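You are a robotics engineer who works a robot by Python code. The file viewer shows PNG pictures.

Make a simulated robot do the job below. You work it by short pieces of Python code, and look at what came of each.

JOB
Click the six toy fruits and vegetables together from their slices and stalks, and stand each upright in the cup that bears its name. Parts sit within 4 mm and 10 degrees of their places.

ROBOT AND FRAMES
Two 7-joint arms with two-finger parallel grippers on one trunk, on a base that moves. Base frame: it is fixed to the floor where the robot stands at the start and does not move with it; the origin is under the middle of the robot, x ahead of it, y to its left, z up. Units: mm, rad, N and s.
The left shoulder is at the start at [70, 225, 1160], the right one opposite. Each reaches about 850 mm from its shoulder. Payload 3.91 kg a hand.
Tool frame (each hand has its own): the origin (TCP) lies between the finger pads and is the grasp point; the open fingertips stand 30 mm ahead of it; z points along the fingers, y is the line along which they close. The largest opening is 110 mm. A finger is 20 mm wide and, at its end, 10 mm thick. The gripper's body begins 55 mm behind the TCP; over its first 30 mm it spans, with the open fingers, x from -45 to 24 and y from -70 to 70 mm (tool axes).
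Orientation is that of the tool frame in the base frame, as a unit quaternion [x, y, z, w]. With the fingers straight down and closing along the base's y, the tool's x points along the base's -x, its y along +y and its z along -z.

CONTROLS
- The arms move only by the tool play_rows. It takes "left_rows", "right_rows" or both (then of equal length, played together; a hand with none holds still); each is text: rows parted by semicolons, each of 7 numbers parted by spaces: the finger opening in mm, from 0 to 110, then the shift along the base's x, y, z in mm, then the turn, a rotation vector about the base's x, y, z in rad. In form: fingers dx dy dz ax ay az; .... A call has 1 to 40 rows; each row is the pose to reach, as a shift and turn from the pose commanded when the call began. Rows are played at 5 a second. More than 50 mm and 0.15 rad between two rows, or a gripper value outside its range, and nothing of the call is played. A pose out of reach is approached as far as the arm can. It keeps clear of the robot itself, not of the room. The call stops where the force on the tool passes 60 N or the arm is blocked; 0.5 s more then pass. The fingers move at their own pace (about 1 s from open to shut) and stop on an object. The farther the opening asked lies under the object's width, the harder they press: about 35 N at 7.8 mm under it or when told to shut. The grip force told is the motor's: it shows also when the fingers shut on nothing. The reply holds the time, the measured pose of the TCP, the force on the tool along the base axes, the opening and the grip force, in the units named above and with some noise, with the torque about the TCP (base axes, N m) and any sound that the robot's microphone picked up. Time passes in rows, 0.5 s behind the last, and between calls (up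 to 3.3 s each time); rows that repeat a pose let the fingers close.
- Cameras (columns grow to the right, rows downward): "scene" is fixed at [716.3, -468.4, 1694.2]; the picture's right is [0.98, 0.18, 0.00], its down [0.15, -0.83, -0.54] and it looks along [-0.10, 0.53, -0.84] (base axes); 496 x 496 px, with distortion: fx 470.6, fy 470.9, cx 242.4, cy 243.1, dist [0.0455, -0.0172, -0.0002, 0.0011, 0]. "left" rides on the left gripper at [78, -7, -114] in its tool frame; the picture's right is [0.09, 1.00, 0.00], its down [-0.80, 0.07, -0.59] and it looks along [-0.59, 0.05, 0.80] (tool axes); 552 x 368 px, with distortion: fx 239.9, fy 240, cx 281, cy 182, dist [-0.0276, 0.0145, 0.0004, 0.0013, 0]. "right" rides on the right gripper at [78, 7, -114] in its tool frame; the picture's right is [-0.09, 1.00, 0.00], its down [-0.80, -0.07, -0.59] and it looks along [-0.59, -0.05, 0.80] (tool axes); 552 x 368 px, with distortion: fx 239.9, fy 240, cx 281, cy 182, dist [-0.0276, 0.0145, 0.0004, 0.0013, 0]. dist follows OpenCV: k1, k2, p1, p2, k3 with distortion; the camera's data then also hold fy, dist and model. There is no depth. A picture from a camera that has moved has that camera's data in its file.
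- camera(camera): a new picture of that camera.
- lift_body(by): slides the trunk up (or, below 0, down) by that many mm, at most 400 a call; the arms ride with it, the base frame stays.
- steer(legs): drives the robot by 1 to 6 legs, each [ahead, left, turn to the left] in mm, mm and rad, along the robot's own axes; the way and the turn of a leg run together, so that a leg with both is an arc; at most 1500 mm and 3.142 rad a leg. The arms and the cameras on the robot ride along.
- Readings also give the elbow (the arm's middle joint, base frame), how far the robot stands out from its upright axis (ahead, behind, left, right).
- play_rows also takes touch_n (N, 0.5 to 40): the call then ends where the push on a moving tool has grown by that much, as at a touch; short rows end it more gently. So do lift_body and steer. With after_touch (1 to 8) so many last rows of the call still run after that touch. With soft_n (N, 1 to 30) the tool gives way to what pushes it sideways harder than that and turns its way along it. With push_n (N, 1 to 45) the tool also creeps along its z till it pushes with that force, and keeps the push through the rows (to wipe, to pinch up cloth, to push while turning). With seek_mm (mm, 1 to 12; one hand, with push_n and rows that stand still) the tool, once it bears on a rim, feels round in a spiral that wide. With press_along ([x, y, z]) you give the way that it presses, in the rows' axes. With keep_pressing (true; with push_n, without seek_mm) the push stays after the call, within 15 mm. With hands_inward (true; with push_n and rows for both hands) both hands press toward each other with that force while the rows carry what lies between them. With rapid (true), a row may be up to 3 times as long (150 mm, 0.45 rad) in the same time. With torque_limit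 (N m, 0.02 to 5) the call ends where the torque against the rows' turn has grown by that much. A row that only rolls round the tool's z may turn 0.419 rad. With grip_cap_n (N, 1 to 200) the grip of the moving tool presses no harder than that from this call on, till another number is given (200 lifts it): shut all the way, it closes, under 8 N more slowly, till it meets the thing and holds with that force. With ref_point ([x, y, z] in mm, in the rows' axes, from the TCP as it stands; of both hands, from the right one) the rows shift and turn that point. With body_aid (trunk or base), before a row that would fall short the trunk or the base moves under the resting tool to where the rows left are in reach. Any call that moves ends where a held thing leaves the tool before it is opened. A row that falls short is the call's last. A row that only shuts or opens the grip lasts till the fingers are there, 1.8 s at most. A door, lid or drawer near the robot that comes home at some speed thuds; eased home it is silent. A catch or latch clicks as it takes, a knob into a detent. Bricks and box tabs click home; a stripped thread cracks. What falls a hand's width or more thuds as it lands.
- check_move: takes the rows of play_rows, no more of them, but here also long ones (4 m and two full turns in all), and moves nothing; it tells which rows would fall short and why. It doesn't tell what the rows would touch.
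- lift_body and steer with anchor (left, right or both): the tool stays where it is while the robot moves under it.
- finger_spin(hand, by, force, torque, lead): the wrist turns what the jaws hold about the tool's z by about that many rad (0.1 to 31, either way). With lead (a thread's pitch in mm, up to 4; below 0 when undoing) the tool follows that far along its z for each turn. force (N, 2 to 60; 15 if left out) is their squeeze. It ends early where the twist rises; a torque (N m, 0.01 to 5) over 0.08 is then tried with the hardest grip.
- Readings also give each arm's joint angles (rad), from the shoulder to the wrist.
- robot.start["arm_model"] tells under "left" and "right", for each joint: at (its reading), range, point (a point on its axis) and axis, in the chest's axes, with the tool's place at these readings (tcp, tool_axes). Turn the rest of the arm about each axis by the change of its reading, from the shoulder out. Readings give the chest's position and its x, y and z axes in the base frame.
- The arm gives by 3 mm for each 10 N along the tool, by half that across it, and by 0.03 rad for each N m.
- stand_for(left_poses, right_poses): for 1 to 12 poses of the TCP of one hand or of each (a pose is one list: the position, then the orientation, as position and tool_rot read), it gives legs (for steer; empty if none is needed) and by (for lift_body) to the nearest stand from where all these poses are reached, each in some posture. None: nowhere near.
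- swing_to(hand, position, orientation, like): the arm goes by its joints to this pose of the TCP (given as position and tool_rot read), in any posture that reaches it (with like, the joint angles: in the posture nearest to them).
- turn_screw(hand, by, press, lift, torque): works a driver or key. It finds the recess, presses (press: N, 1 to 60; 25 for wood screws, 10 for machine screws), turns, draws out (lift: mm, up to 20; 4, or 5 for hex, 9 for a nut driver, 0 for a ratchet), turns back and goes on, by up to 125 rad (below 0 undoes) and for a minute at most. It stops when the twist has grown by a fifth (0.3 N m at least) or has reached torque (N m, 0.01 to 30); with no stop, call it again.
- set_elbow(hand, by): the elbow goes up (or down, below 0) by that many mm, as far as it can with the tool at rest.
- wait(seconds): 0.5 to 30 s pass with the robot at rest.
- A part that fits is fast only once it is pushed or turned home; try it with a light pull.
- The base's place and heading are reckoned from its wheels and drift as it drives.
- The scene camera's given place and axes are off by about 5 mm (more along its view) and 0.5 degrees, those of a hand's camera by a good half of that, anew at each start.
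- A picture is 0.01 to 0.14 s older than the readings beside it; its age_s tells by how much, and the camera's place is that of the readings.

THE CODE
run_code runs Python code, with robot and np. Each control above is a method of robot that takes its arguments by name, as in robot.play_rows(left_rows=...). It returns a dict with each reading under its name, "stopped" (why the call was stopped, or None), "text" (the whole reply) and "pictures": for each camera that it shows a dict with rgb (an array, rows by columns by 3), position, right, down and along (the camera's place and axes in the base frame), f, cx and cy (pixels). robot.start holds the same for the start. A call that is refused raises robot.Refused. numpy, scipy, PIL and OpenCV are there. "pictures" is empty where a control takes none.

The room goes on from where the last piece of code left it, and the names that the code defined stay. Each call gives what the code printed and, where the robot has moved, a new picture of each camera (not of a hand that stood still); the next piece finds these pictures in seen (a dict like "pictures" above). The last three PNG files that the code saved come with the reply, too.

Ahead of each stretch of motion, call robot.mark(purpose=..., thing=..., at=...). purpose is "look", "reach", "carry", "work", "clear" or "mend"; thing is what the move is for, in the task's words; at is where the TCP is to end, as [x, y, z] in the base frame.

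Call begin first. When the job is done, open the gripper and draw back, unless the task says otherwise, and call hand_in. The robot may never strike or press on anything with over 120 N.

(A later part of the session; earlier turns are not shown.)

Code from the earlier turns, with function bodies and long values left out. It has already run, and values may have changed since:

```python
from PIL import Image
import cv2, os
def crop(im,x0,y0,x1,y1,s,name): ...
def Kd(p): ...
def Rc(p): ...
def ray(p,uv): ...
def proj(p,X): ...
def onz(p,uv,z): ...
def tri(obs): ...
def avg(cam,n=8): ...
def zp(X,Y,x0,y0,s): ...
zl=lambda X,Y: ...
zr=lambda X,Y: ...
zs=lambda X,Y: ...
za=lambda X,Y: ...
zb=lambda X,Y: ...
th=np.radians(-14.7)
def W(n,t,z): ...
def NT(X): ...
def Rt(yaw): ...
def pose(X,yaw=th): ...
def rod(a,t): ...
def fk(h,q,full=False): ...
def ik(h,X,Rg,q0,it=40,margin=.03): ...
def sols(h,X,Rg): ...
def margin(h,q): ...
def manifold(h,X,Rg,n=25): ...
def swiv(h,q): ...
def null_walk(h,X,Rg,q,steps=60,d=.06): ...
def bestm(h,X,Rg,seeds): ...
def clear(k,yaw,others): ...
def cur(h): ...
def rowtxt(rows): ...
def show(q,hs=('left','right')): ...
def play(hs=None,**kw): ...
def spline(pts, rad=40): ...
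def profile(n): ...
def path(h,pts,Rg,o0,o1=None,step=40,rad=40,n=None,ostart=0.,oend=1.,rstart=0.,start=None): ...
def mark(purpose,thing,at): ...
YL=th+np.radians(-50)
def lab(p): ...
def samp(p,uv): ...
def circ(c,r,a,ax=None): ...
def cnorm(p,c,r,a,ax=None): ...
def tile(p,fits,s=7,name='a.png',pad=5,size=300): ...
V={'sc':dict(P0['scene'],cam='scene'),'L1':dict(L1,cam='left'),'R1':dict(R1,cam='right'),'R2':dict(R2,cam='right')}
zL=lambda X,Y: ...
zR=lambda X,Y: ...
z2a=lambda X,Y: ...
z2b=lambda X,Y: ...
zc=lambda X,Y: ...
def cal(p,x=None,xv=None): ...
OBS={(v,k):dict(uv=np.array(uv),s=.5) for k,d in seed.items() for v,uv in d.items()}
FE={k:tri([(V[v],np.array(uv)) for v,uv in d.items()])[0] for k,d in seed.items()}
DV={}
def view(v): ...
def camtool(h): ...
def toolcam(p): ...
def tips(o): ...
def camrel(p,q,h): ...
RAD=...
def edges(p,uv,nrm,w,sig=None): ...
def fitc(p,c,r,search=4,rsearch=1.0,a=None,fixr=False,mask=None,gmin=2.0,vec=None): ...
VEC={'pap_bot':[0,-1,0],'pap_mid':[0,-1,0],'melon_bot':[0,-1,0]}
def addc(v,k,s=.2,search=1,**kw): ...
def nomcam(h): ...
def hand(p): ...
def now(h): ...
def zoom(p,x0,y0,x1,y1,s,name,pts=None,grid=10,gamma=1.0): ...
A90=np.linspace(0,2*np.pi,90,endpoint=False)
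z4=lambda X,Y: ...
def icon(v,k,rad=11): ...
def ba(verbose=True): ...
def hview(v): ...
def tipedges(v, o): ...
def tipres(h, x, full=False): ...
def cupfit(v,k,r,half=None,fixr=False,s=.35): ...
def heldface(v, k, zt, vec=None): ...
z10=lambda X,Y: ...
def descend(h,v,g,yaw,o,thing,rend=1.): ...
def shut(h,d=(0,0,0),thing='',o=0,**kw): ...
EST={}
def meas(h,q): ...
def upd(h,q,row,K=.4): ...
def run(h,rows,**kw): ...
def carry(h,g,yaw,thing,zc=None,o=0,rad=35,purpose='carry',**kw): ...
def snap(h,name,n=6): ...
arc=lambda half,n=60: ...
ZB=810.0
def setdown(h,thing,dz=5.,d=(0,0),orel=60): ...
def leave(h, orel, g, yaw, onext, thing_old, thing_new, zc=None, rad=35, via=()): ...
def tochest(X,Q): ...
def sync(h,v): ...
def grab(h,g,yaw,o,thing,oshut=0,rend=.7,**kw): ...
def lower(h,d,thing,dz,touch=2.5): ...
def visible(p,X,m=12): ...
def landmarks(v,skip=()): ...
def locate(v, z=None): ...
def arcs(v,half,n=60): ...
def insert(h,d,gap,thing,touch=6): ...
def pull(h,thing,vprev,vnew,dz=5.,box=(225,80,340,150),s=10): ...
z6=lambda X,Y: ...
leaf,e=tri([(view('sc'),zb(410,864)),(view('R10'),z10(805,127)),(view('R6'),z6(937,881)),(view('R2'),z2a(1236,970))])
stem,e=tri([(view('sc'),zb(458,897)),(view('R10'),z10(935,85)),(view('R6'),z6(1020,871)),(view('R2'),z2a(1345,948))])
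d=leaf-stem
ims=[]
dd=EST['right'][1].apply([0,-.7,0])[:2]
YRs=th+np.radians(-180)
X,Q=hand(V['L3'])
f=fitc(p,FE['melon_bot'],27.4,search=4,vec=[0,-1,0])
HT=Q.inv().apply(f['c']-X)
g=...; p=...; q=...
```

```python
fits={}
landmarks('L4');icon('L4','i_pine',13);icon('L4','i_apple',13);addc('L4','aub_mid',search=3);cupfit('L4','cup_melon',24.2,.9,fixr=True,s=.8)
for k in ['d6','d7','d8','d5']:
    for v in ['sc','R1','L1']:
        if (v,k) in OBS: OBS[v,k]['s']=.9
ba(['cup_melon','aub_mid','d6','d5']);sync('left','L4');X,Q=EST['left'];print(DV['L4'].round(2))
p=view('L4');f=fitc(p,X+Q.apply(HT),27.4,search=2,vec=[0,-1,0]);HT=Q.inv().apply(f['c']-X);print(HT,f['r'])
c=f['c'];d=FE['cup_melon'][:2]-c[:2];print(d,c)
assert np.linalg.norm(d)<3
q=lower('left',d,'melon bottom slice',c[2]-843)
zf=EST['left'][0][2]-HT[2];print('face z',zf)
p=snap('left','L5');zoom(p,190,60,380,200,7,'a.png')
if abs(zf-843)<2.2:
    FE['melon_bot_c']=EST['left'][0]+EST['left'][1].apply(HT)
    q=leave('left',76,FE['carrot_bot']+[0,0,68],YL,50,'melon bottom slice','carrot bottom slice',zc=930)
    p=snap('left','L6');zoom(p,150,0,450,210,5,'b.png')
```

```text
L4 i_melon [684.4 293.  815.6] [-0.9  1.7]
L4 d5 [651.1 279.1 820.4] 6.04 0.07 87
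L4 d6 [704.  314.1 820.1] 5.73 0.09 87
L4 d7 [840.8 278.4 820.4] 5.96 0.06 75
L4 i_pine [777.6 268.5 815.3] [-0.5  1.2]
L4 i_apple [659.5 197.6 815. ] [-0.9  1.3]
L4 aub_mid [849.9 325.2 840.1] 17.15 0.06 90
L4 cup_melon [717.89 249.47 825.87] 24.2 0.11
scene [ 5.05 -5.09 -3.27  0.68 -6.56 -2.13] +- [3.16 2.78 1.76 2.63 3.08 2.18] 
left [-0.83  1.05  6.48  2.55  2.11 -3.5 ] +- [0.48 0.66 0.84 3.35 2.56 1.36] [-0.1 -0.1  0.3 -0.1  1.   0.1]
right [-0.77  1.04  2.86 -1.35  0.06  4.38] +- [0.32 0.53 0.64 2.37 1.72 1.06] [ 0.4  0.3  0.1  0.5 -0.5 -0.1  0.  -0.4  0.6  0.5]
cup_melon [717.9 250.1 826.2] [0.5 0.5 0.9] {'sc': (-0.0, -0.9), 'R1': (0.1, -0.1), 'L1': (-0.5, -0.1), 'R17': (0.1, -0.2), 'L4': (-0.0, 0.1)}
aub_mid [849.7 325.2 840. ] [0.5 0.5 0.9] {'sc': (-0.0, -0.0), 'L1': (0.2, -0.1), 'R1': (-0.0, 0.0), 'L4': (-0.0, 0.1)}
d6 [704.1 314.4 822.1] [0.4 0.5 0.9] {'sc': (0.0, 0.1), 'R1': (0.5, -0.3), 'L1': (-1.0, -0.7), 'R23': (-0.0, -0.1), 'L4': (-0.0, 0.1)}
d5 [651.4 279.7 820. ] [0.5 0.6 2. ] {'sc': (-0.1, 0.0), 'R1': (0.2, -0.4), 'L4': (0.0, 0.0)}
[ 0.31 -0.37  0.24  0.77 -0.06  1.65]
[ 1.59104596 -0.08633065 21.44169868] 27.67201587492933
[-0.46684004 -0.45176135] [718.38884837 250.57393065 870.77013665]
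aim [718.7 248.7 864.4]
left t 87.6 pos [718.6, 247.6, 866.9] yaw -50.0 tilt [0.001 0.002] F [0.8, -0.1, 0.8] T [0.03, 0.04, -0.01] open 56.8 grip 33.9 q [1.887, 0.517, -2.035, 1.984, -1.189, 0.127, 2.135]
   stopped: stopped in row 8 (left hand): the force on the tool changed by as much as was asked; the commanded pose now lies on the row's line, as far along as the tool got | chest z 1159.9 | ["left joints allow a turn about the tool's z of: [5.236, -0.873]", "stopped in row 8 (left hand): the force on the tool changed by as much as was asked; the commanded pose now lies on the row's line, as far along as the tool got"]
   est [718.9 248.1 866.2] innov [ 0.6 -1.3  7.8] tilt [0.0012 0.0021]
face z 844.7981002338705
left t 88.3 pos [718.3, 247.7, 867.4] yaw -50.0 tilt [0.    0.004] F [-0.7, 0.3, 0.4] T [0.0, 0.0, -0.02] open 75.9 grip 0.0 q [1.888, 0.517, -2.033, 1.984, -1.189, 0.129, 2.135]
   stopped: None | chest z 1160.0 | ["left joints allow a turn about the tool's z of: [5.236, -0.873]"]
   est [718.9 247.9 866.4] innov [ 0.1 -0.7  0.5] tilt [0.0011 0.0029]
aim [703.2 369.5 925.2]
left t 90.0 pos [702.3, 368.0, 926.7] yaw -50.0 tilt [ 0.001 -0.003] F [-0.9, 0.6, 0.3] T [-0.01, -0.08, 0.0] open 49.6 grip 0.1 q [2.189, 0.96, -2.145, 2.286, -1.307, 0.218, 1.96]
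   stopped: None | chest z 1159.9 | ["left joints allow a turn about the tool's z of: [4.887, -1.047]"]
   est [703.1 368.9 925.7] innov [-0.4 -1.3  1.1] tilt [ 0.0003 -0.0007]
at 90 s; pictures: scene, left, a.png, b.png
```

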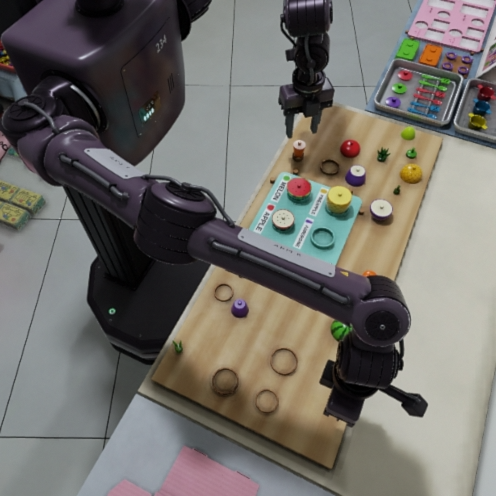

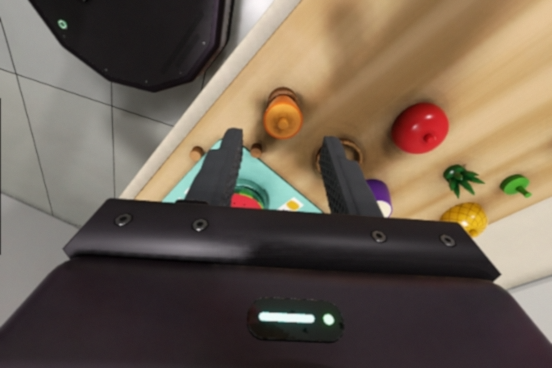

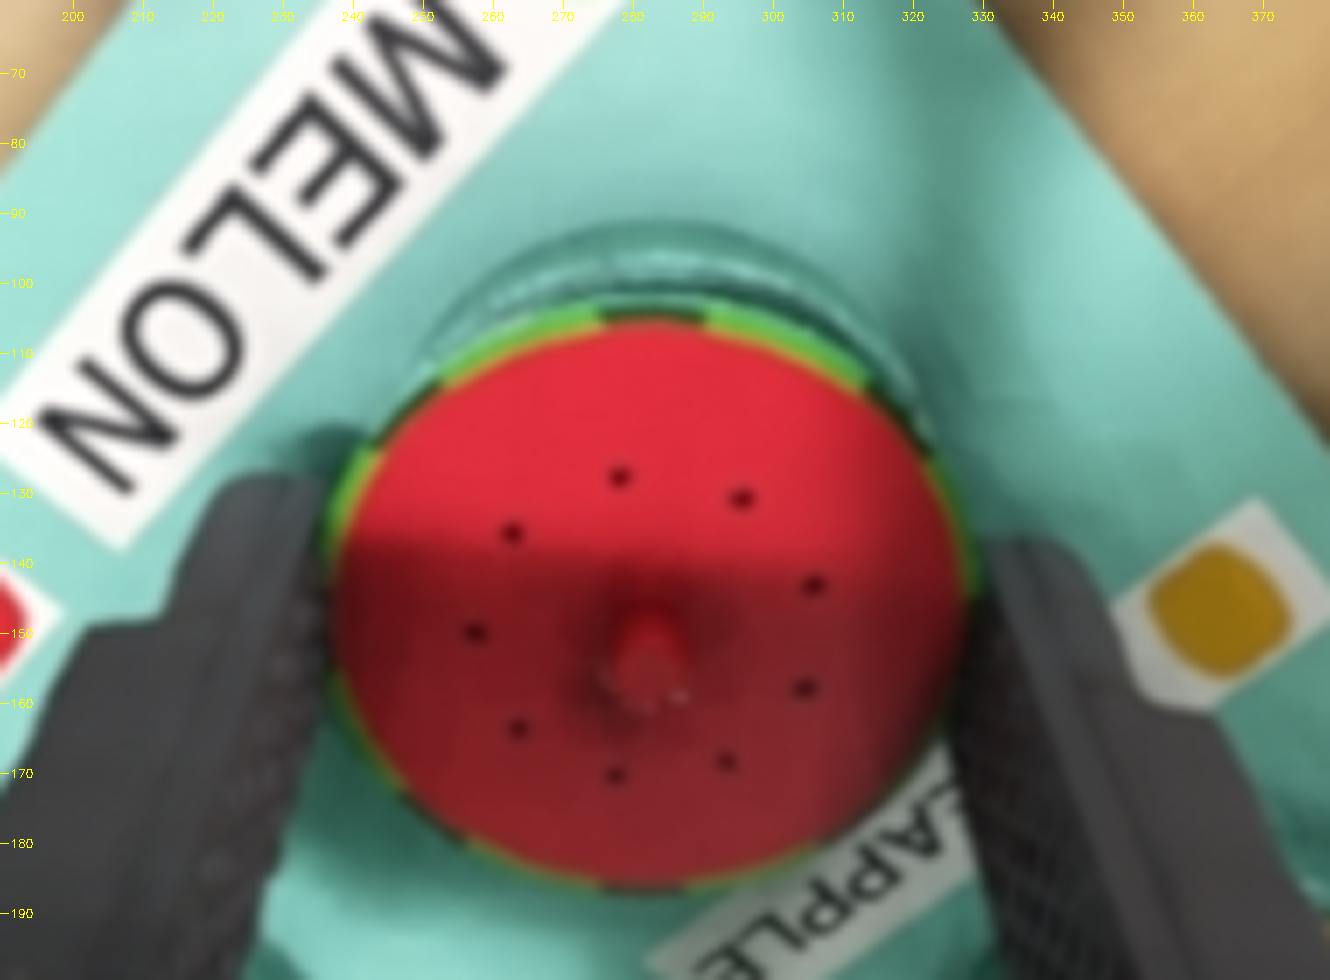

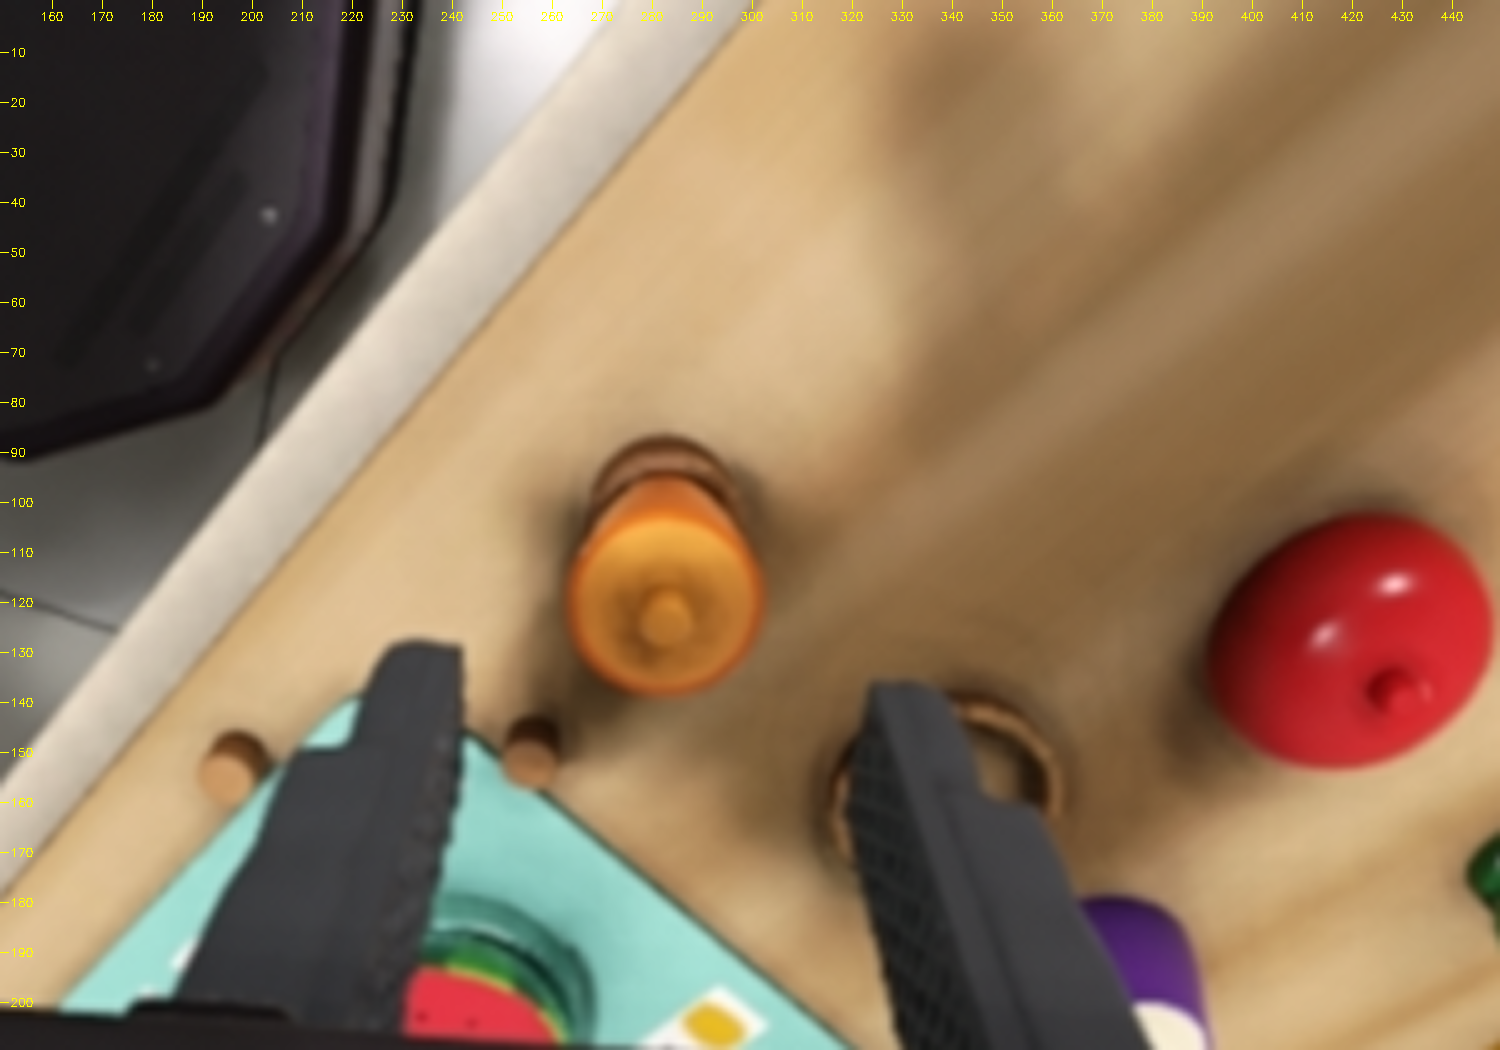

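```python
fits={}
RAD['carrot_bot']=15.2
p=view('L6');f=fitc(p,FE['carrot_bot'],14.5,search=3,vec=[0,1,0]);print(f['c'],f['r'],f['res']);OBS['L6','carrot_bot']=dict(uv=f['uv'],s=.2);RAD['carrot_bot']=f['r'];VEC['carrot_bot']=[0,1,0]
addc('L6','d5',s=.4,search=2);addc('L6','d6',s=.4,search=2)
ba(['carrot_bot']);sync('left','L6');print(DV['L6'].round(2))
g=FE['carrot_bot']+[0,0,20]
q=grab('left',g,YL,50,'carrot bottom slice')
p=snap('left','L7');X,Q=hand(V['L7'])
f=fitc(p,FE['carrot_bot'],RAD['carrot_bot'],search=4,vec=[0,1,0]);HT=Q.inv().apply(f['c']-X);print('held',f['c'],f['r'],f['res'],HT)
if q['left_opening']>25 and f['res']<.3:
    g=np.r_[FE['cup_carrot'][:2],862+HT[2]+32]-np.r_[Rt(YL).apply([HT[0],0,0])[:2],0]
    q=carry('left',g,YL,'carrot bottom slice',zc=940,step=40,rad=[38,35])
    p=snap('left','L8');zoom(p,130,0,450,210,4.6,'a.png',grid=20,pts=proj(p,np.vstack([circ(FE['cup_carrot'],12.5,A90),np.array(list(FE.values()))])))
```

```text
[702.71036169 370.89430342 857.22599037] 13.126406840848718 0.09212099861148046
L6 d5 [651.5 279.3 820. ] 5.9 0.1 86
L6 d6 [704.  315.6 822.1] 5.64 0.14 90
scene [ 4.8  -5.21 -3.26  0.53 -6.34 -2.4 ] +- [3.14 2.77 1.76 2.61 3.06 2.15] 
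left [-0.87  1.24  6.59  3.44  2.24 -3.25] +- [0.44 0.66 0.81 3.26 2.33 1.32] [-0.1 -0.   0.3  0.   1.  -0.1]
right [-0.8   0.95  2.87 -1.5   0.23  4.36] +- [0.32 0.53 0.64 2.38 1.71 1.04] [ 0.4  0.3  0.   0.5 -0.5 -0.1  0.1 -0.5  0.6  0.6]
carrot_bot [703.1 369.9 856.6] [0.4 0.5 0.8] {'sc': (0.1, -0.0), 'R1': (-0.0, -0.3), 'L2': (0.2, 0.1), 'L6': (0.0, 0.1)}
[-0.13  0.56  0.13 -0.66 -0.52  0.38]
aim [703.1 369.9 876.6]
left t 92.2 pos [704.8, 370.7, 875.3] yaw -50.1 tilt [-0.002  0.001] F [0.0, 0.4, -0.4] T [0.02, 0.03, -0.01] open 28.3 grip 34.3 q [2.056, 0.948, -2.199, 2.246, -1.225, 0.075, 1.929]
   stopped: None | chest z 1159.9 | ["left joints allow a turn about the tool's z of: [4.887, -1.047]"]
   est [703.8 370.3 876.1] innov [ 1.9  1.2 -1.3] tilt [-0.001   0.0007]
held [704.5843109  368.96627767 856.62890914] 13.420933705807702 0.13933366846924347 [-1.57586855  0.09389361 19.48927164]
aim [760.6  37.8 913.5]
left t 95.7 pos [758.3, 40.6, 912.7] yaw -50.1 tilt [-0.001  0.003] F [-0.1, -0.3, 0.0] T [0.02, -0.04, 0.02] open 28.3 grip 35.2 q [1.902, -0.175, -2.014, 1.171, -1.227, 0.489, 2.063]
   stopped: None | chest z 1159.5 | ["left joints allow a turn about the tool's z of: [1.92, -1.047]"]
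   est [760.1  38.7 912.9] innov [-1.   2.4 -1.6] tilt [-0.0002  0.001 ]
at 96 s; pictures: scene, left, a.png
```

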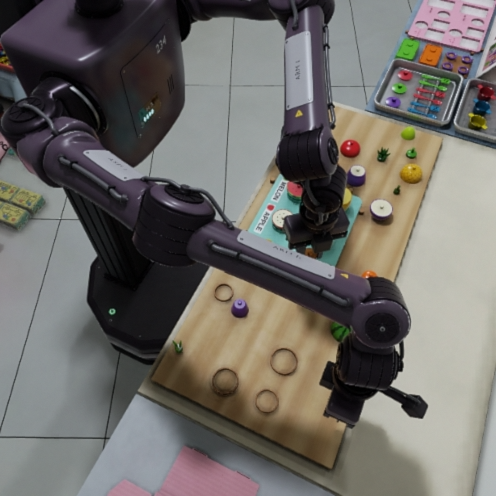

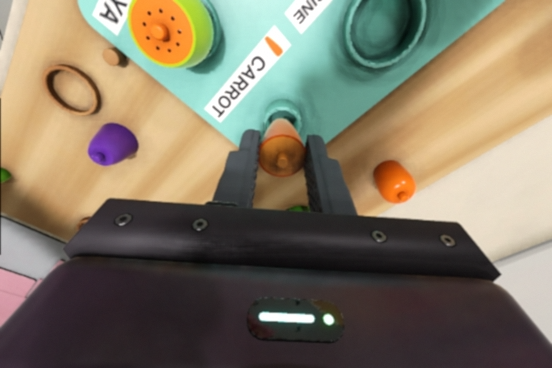

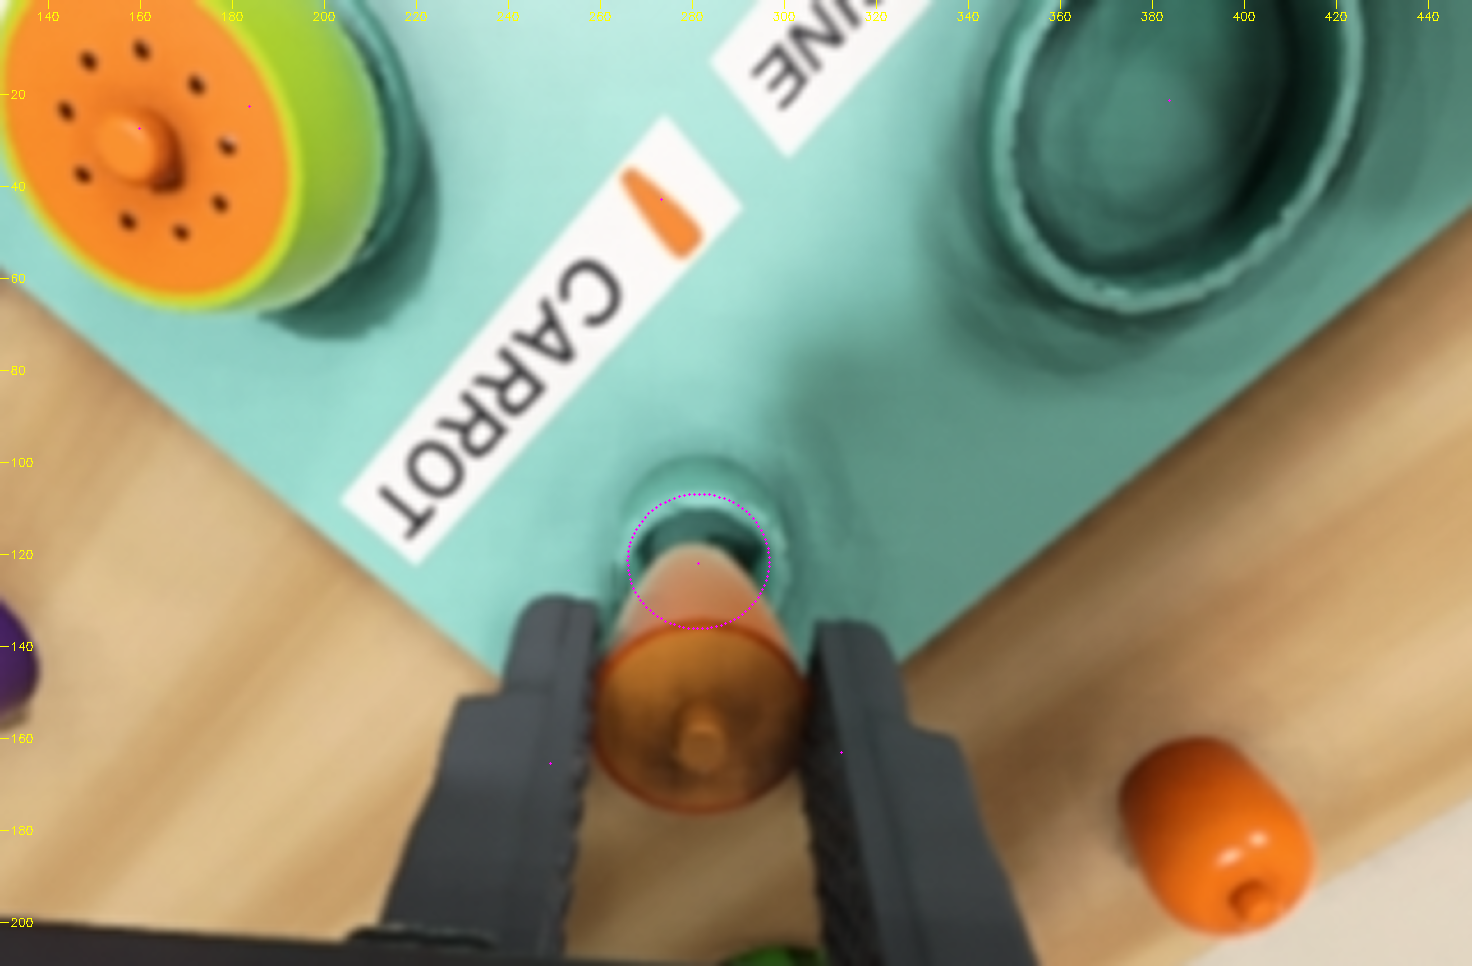

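```python
fits={}
icon('L8','i_car',13);addc('L8','d1',s=.35,search=4);cupfit('L8','cup_carrot',12.5,1.2,fixr=True,s=.5)
p=view('L8');f=fitc(p,FE['cup_aub'],23.3,search=5,rsearch=.5,vec=[1,0,0]);OBS['L8','cup_aub']=dict(uv=f['uv'],s=.5);fits['aub']=(p,f)
ba(['cup_carrot','cup_aub','i_car']);sync('left','L8');X,Q=EST['left'];print(DV['L8'].round(2),X)
p=view('L8');f=fitc(p,X+Q.apply(HT),13.4,search=2,vec=[0,1,0]);print(Q.inv().apply(f['c']-X),f['r']);fits['h']=(p,f)
fc=fitc(p,FE['cup_carrot'],12.5,search=1,rsearch=0,a=arcs('L8',1.2),vec=[1,0,0],fixr=True);print(fc['c'],Q.inv().apply(fc['c']-X))
c=X+Q.apply([HT[0],0,60]);d=(fc['c'][:2]+FE['cup_carrot'][:2])/2-c[:2];print(d)
fp=fitc(p,FE['pap_mid_c'],16.7,search=5,vec=[0,-1,0]);print('pap_mid in cup',fp['c'],fp['r']);OBS['L8','pap_mid_c']=dict(uv=fp['uv'],s=.2)
p21=view('R16');OBS.pop(('L8','pap_mid_c'))
tile(None,fits,name='b.png')
Image.fromarray(np.hstack([zoom(V['L7'],245,90,320,190,9,None,gamma=.7),zoom(V['L8'],245,90,320,190,9,None,gamma=.7)])).save('a.png')
```

```text
L8 i_car [729.7  78.2 815.8] [0.5 3.5]
L8 d1 [625.3   9.6 820.8] 5.92 0.08 90
L8 cup_carrot [762.78  34.51 836.51] 12.5 0.07
scene [ 4.51 -5.58 -3.39  0.24 -6.01 -2.67] +- [3.11 2.77 1.77 2.61 3.04 2.13] 
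left [-0.89  1.12  6.39  3.39  2.49 -3.55] +- [0.43 0.64 0.77 3.17 2.28 1.3 ] [-0.1 -0.1  0.3 -0.2  1.1  0.3]
right [-0.78  1.    2.65 -1.67  0.18  4.36] +- [0.31 0.52 0.63 2.34 1.68 1.03] [ 0.3  0.3  0.2  0.5 -0.4 -0.1 -0.  -0.4  0.8  0.5]
cup_carrot [761.3  36.3 836.8] [0.4 0.6 1.1] {'sc': (0.1, -0.2), 'R1': (0.3, 0.6), 'L1': (0.6, -0.2), 'R4': (-0.1, 0.1), 'R5': (0.1, 0.0), 'L8': (-0.0, 0.1)}
cup_aub [786.2 131.  828.2] [0.4 0.5 0.9] {'sc': (0.3, -0.2), 'R1': (0.2, 0.7), 'L1': (0.1, 0.1), 'R8': (-0.1, -0.0), 'L8': (-0.3, -0.1)}
i_car [728.3  79.9 815.9] [0.3 0.4 0.9] {'sc': (-0.1, 0.0), 'R1': (0.0, -0.1), 'L1': (0.0, -0.2), 'R4': (0.3, -0.1), 'R5': (0.1, 0.0), 'R13': (0.0, 0.0), 'R14': (0.0, 0.1), 'L8': (0.1, -0.2)}
[-0.28 -1.57 -0.2   1.63 -0.01 -0.95] [759.10634482  39.95698228 911.95886789]
[-1.48751597  0.13440783 19.4894829 ] 13.358406999922423
[761.36155838  36.3069728  836.8411129 ] [-4.45742562  0.50973976 75.10630595]
[ 1.64489031 -2.34001658]
pap_mid in cup [668.75113817  60.08502597 864.8       ] 16.857339443119784
at 96 s; pictures: b.png, a.png
```

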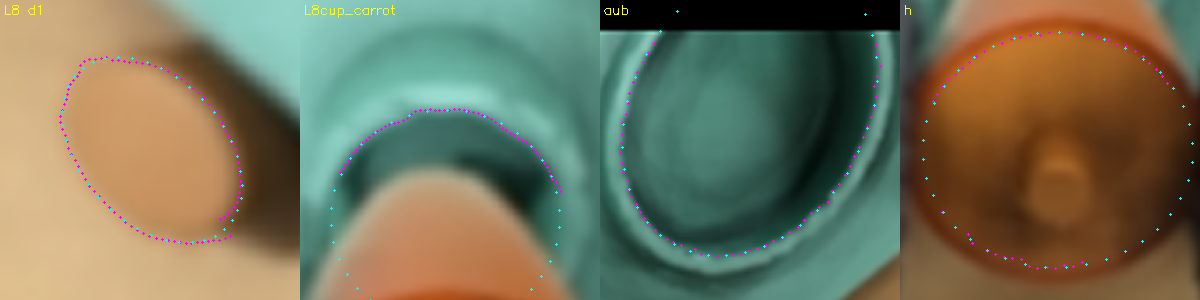

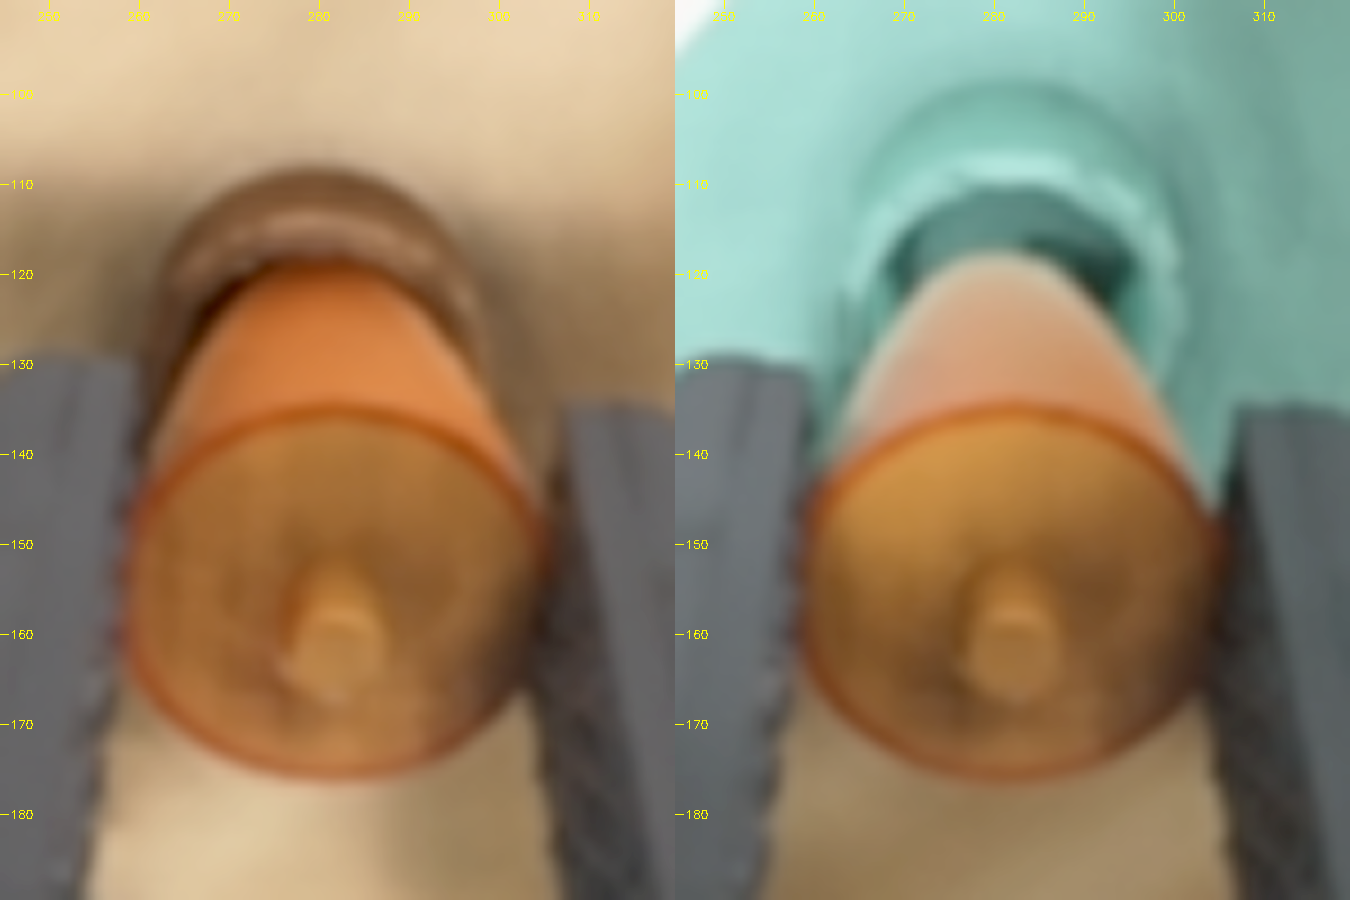

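```python
d=d+Q.apply([0,.6,0])[:2]
q=lower('left',d,'carrot bottom slice',X[2]-HT[2]-861.5)
zf=EST['left'][0][2]-HT[2];print('face z',zf)
p=snap('left','L9');zoom(p,220,80,350,190,8,'a.png')
if abs(zf-861.5)<2.5:
    FE['carrot_bot_c']=EST['left'][0]+EST['left'][1].apply(HT)
    YL2=th+np.radians(-62)
    q=leave('left',50,FE['aub_bot']+[0,0,75],YL2,70,'carrot bottom slice','aubergine bottom slice',zc=930)
    p=snap('left','L10');zoom(p,150,0,450,210,5,'b.png')
```

```text
aim [761.3  37.9 881. ]
left t 98.2 pos [761.3, 38.6, 880.7] yaw -50.1 tilt [-0.001  0.003] F [-0.4, -0.3, 0.2] T [-0.02, 0.0, 0.04] open 28.3 grip 34.5 q [1.838, -0.197, -2.061, 1.138, -1.175, 0.457, 2.066]
   stopped: stopped in row 9 (left hand): the force on the tool changed by as much as was asked; the commanded pose now lies on the row's line, as far along as the tool got | chest z 1161.4 | ["left joints allow a turn about the tool's z of: [1.92, -1.047]", "stopped in row 9 (left hand): the force on the tool changed by as much as was asked; the commanded pose now lies on the row's line, as far along as the tool got"]
   est [761.6  37.8 880.6] innov [ 0.7 -0.1  5.6] tilt [-0.0014  0.0022]
face z 861.0698784209145
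left t 98.9 pos [761.8, 38.1, 880.2] yaw -50.1 tilt [-0.002  0.004] F [0.8, 0.6, -0.1] T [0.0, 0.01, -0.02] open 50.4 grip 0.1 q [1.838, -0.201, -2.063, 1.129, -1.176, 0.463, 2.063]
   stopped: None | chest z 1161.5 | ["left joints allow a turn about the tool's z of: [1.92, -1.047]"]
   est [761.8  37.8 880.5] innov [ 0.5  0.  -0.1] tilt [-0.0019  0.003 ]
aim [908.7 225.  913.3]
left t 101.8 pos [908.8, 224.1, 910.0] yaw -62.0 tilt [-0.002 -0.003] F [-0.1, 0.4, 0.1] T [0.05, 0.03, -0.04] open 70.2 grip 0.1 q [1.923, 0.22, -2.231, 1.164, -1.157, 0.536, 1.442]
   stopped: None | chest z 1163.7 | ["left joints allow a turn about the tool's z of: [4.712, -1.745]"]
   est [908.9 224.6 911.8] innov [ 0.4 -0.8 -3.5] tilt [-0.0011 -0.0009]
at 102 s; pictures: scene, left, a.png, b.png
```

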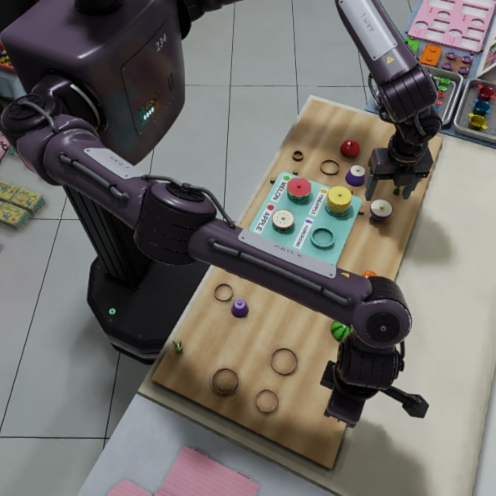

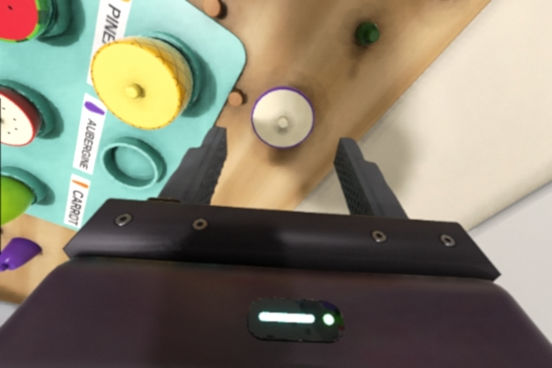

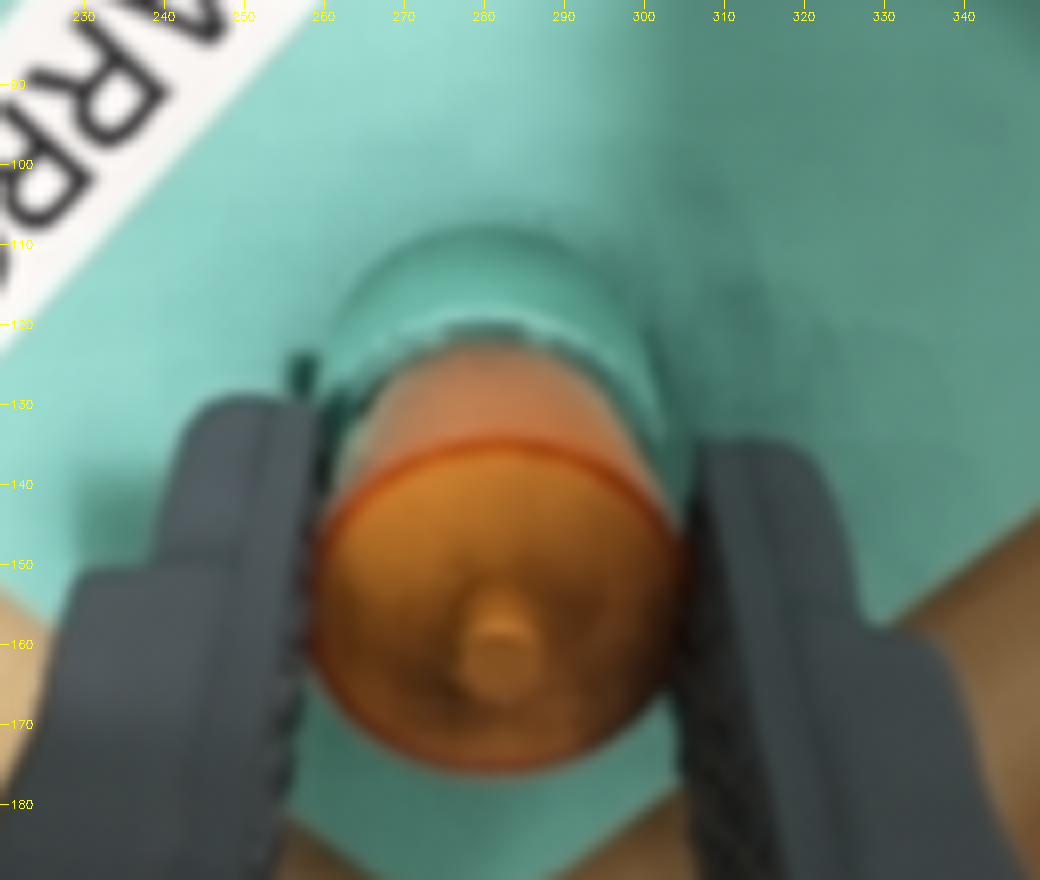

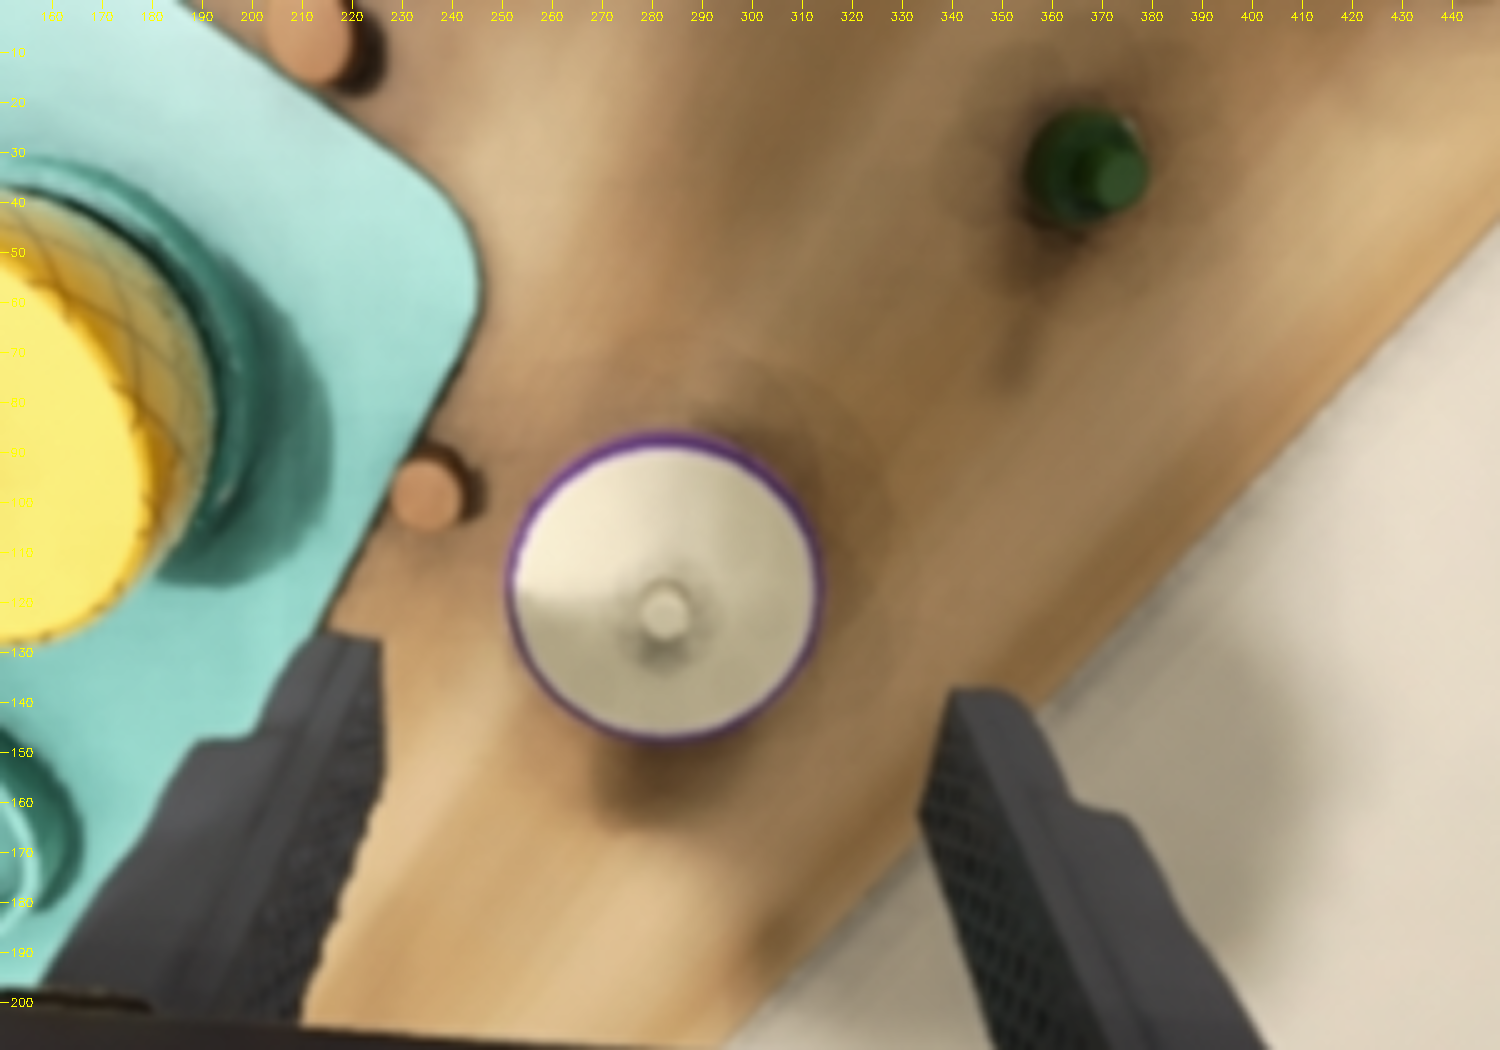

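```python
fits={}
addc('L10','aub_bot',search=3);addc('L10','d8',s=.35,search=3);icon('L10','i_aub',13);icon('L10','i_car',13)
ba(['aub_bot']);sync('left','L10');print(DV['L10'].round(2))
p=view('L10');f=fitc(p,FE['pine_mid_c'],25.7,search=4,vec=[0,1,0]);print('pine_mid in cup',f['c'],f['r'],f['res'])
g=FE['aub_bot']+[0,0,21]
q=grab('left',g,YL2,70,'aubergine bottom slice')
p=snap('left','L11');X,Q=hand(V['L11'])
f=fitc(p,FE['aub_bot'],23.7,search=4);HT=Q.inv().apply(f['c']-X);print('held',f['c'],f['r'],f['res'],HT)
if q['left_opening']>45 and f['res']<.3:
    g=np.r_[FE['cup_aub'][:2],842.5+HT[2]+30]-np.r_[Rt(YL2).apply([HT[0],0,0])[:2],0]
    q=carry('left',g,YL2,'aubergine bottom slice',zc=925,step=35)
    p=snap('left','L12');zoom(p,130,0,450,210,4.6,'a.png',grid=20,pts=proj(p,np.vstack([circ(FE['cup_aub'],23.2,A90),np.array(list(FE.values()))])))
```

```text
L10 aub_bot [909.2 225.2 838.3] 23.81 0.06 90
L10 d8 [868.  223.6 821.5] 5.82 0.09 90
L10 i_aub [751.1 174.7 816.1] [-0.5  0.3]
L10 i_car [727.5  79.  815.9] [-0.7  0.4]
scene [ 4.71 -5.45 -3.39  0.4  -6.15 -2.65] +- [3.12 2.74 1.75 2.59 3.04 2.11] 
left [-0.96  1.19  6.6   3.92  2.84 -3.36] +- [0.42 0.61 0.74 2.97 2.19 1.27] [-0.1 -0.1  0.2 -0.1  0.9  0.2]
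right [-0.84  1.04  2.61 -1.39  0.47  4.4 ] +- [0.31 0.52 0.61 2.31 1.67 1.03] [ 0.3  0.3  0.2  0.5 -0.4 -0.1 -0.  -0.4  0.8  0.6]
aub_bot [908.9 225.  838.1] [0.4 0.5 1. ] {'sc': (0.1, 0.1), 'L1': (0.1, 0.1), 'R19': (0.0, -0.0), 'R23': (-0.0, 0.0), 'L10': (-0.1, -0.0)}
[-0.33 -0.08  0.61  0.06  0.2   0.54]
pine_mid in cup [809.71715312 223.97968019 862.1       ] 25.69533710378636 0.09150685155828939
aim [908.9 225.  859.1]
left t 104.2 pos [907.6, 228.0, 859.2] yaw -61.9 tilt [ 0.003 -0.002] F [1.4, 0.2, -0.5] T [-0.01, 0.0, 0.0] open 47.6 grip 34.9 q [1.81, 0.239, -2.196, 1.145, -1.126, 0.431, 1.431]
   stopped: None | chest z 1162.1 | ["left joints allow a turn about the tool's z of: [4.712, -1.745]"]
   est [908.4 225.9 859. ] innov [-1.3  2.2 -0.2] tilt [ 0.0015 -0.0013]
held [908.80589278 224.03828146 838.09233551] 23.603098947983185 0.05287142602546714 [-1.89375686 -0.02668329 20.92732137]
aim [785.9 132.8 893.4]
left t 106.5 pos [784.0, 131.8, 894.3] yaw -61.8 tilt [-0.002 -0.003] F [0.5, -0.9, -0.4] T [-0.03, 0.0, -0.02] open 47.6 grip 34.9 q [1.862, 0.14, -1.986, 1.443, -1.23, 0.33, 1.799]
   stopped: None | chest z 1161.3 | ["left joints allow a turn about the tool's z of: [5.236, -1.222]"]
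   est [785.3 132.2 893.6] innov [-1.3 -1.5  0.4] tilt [-0.001  -0.0009]
at 106 s; pictures: scene, left, a.png
```

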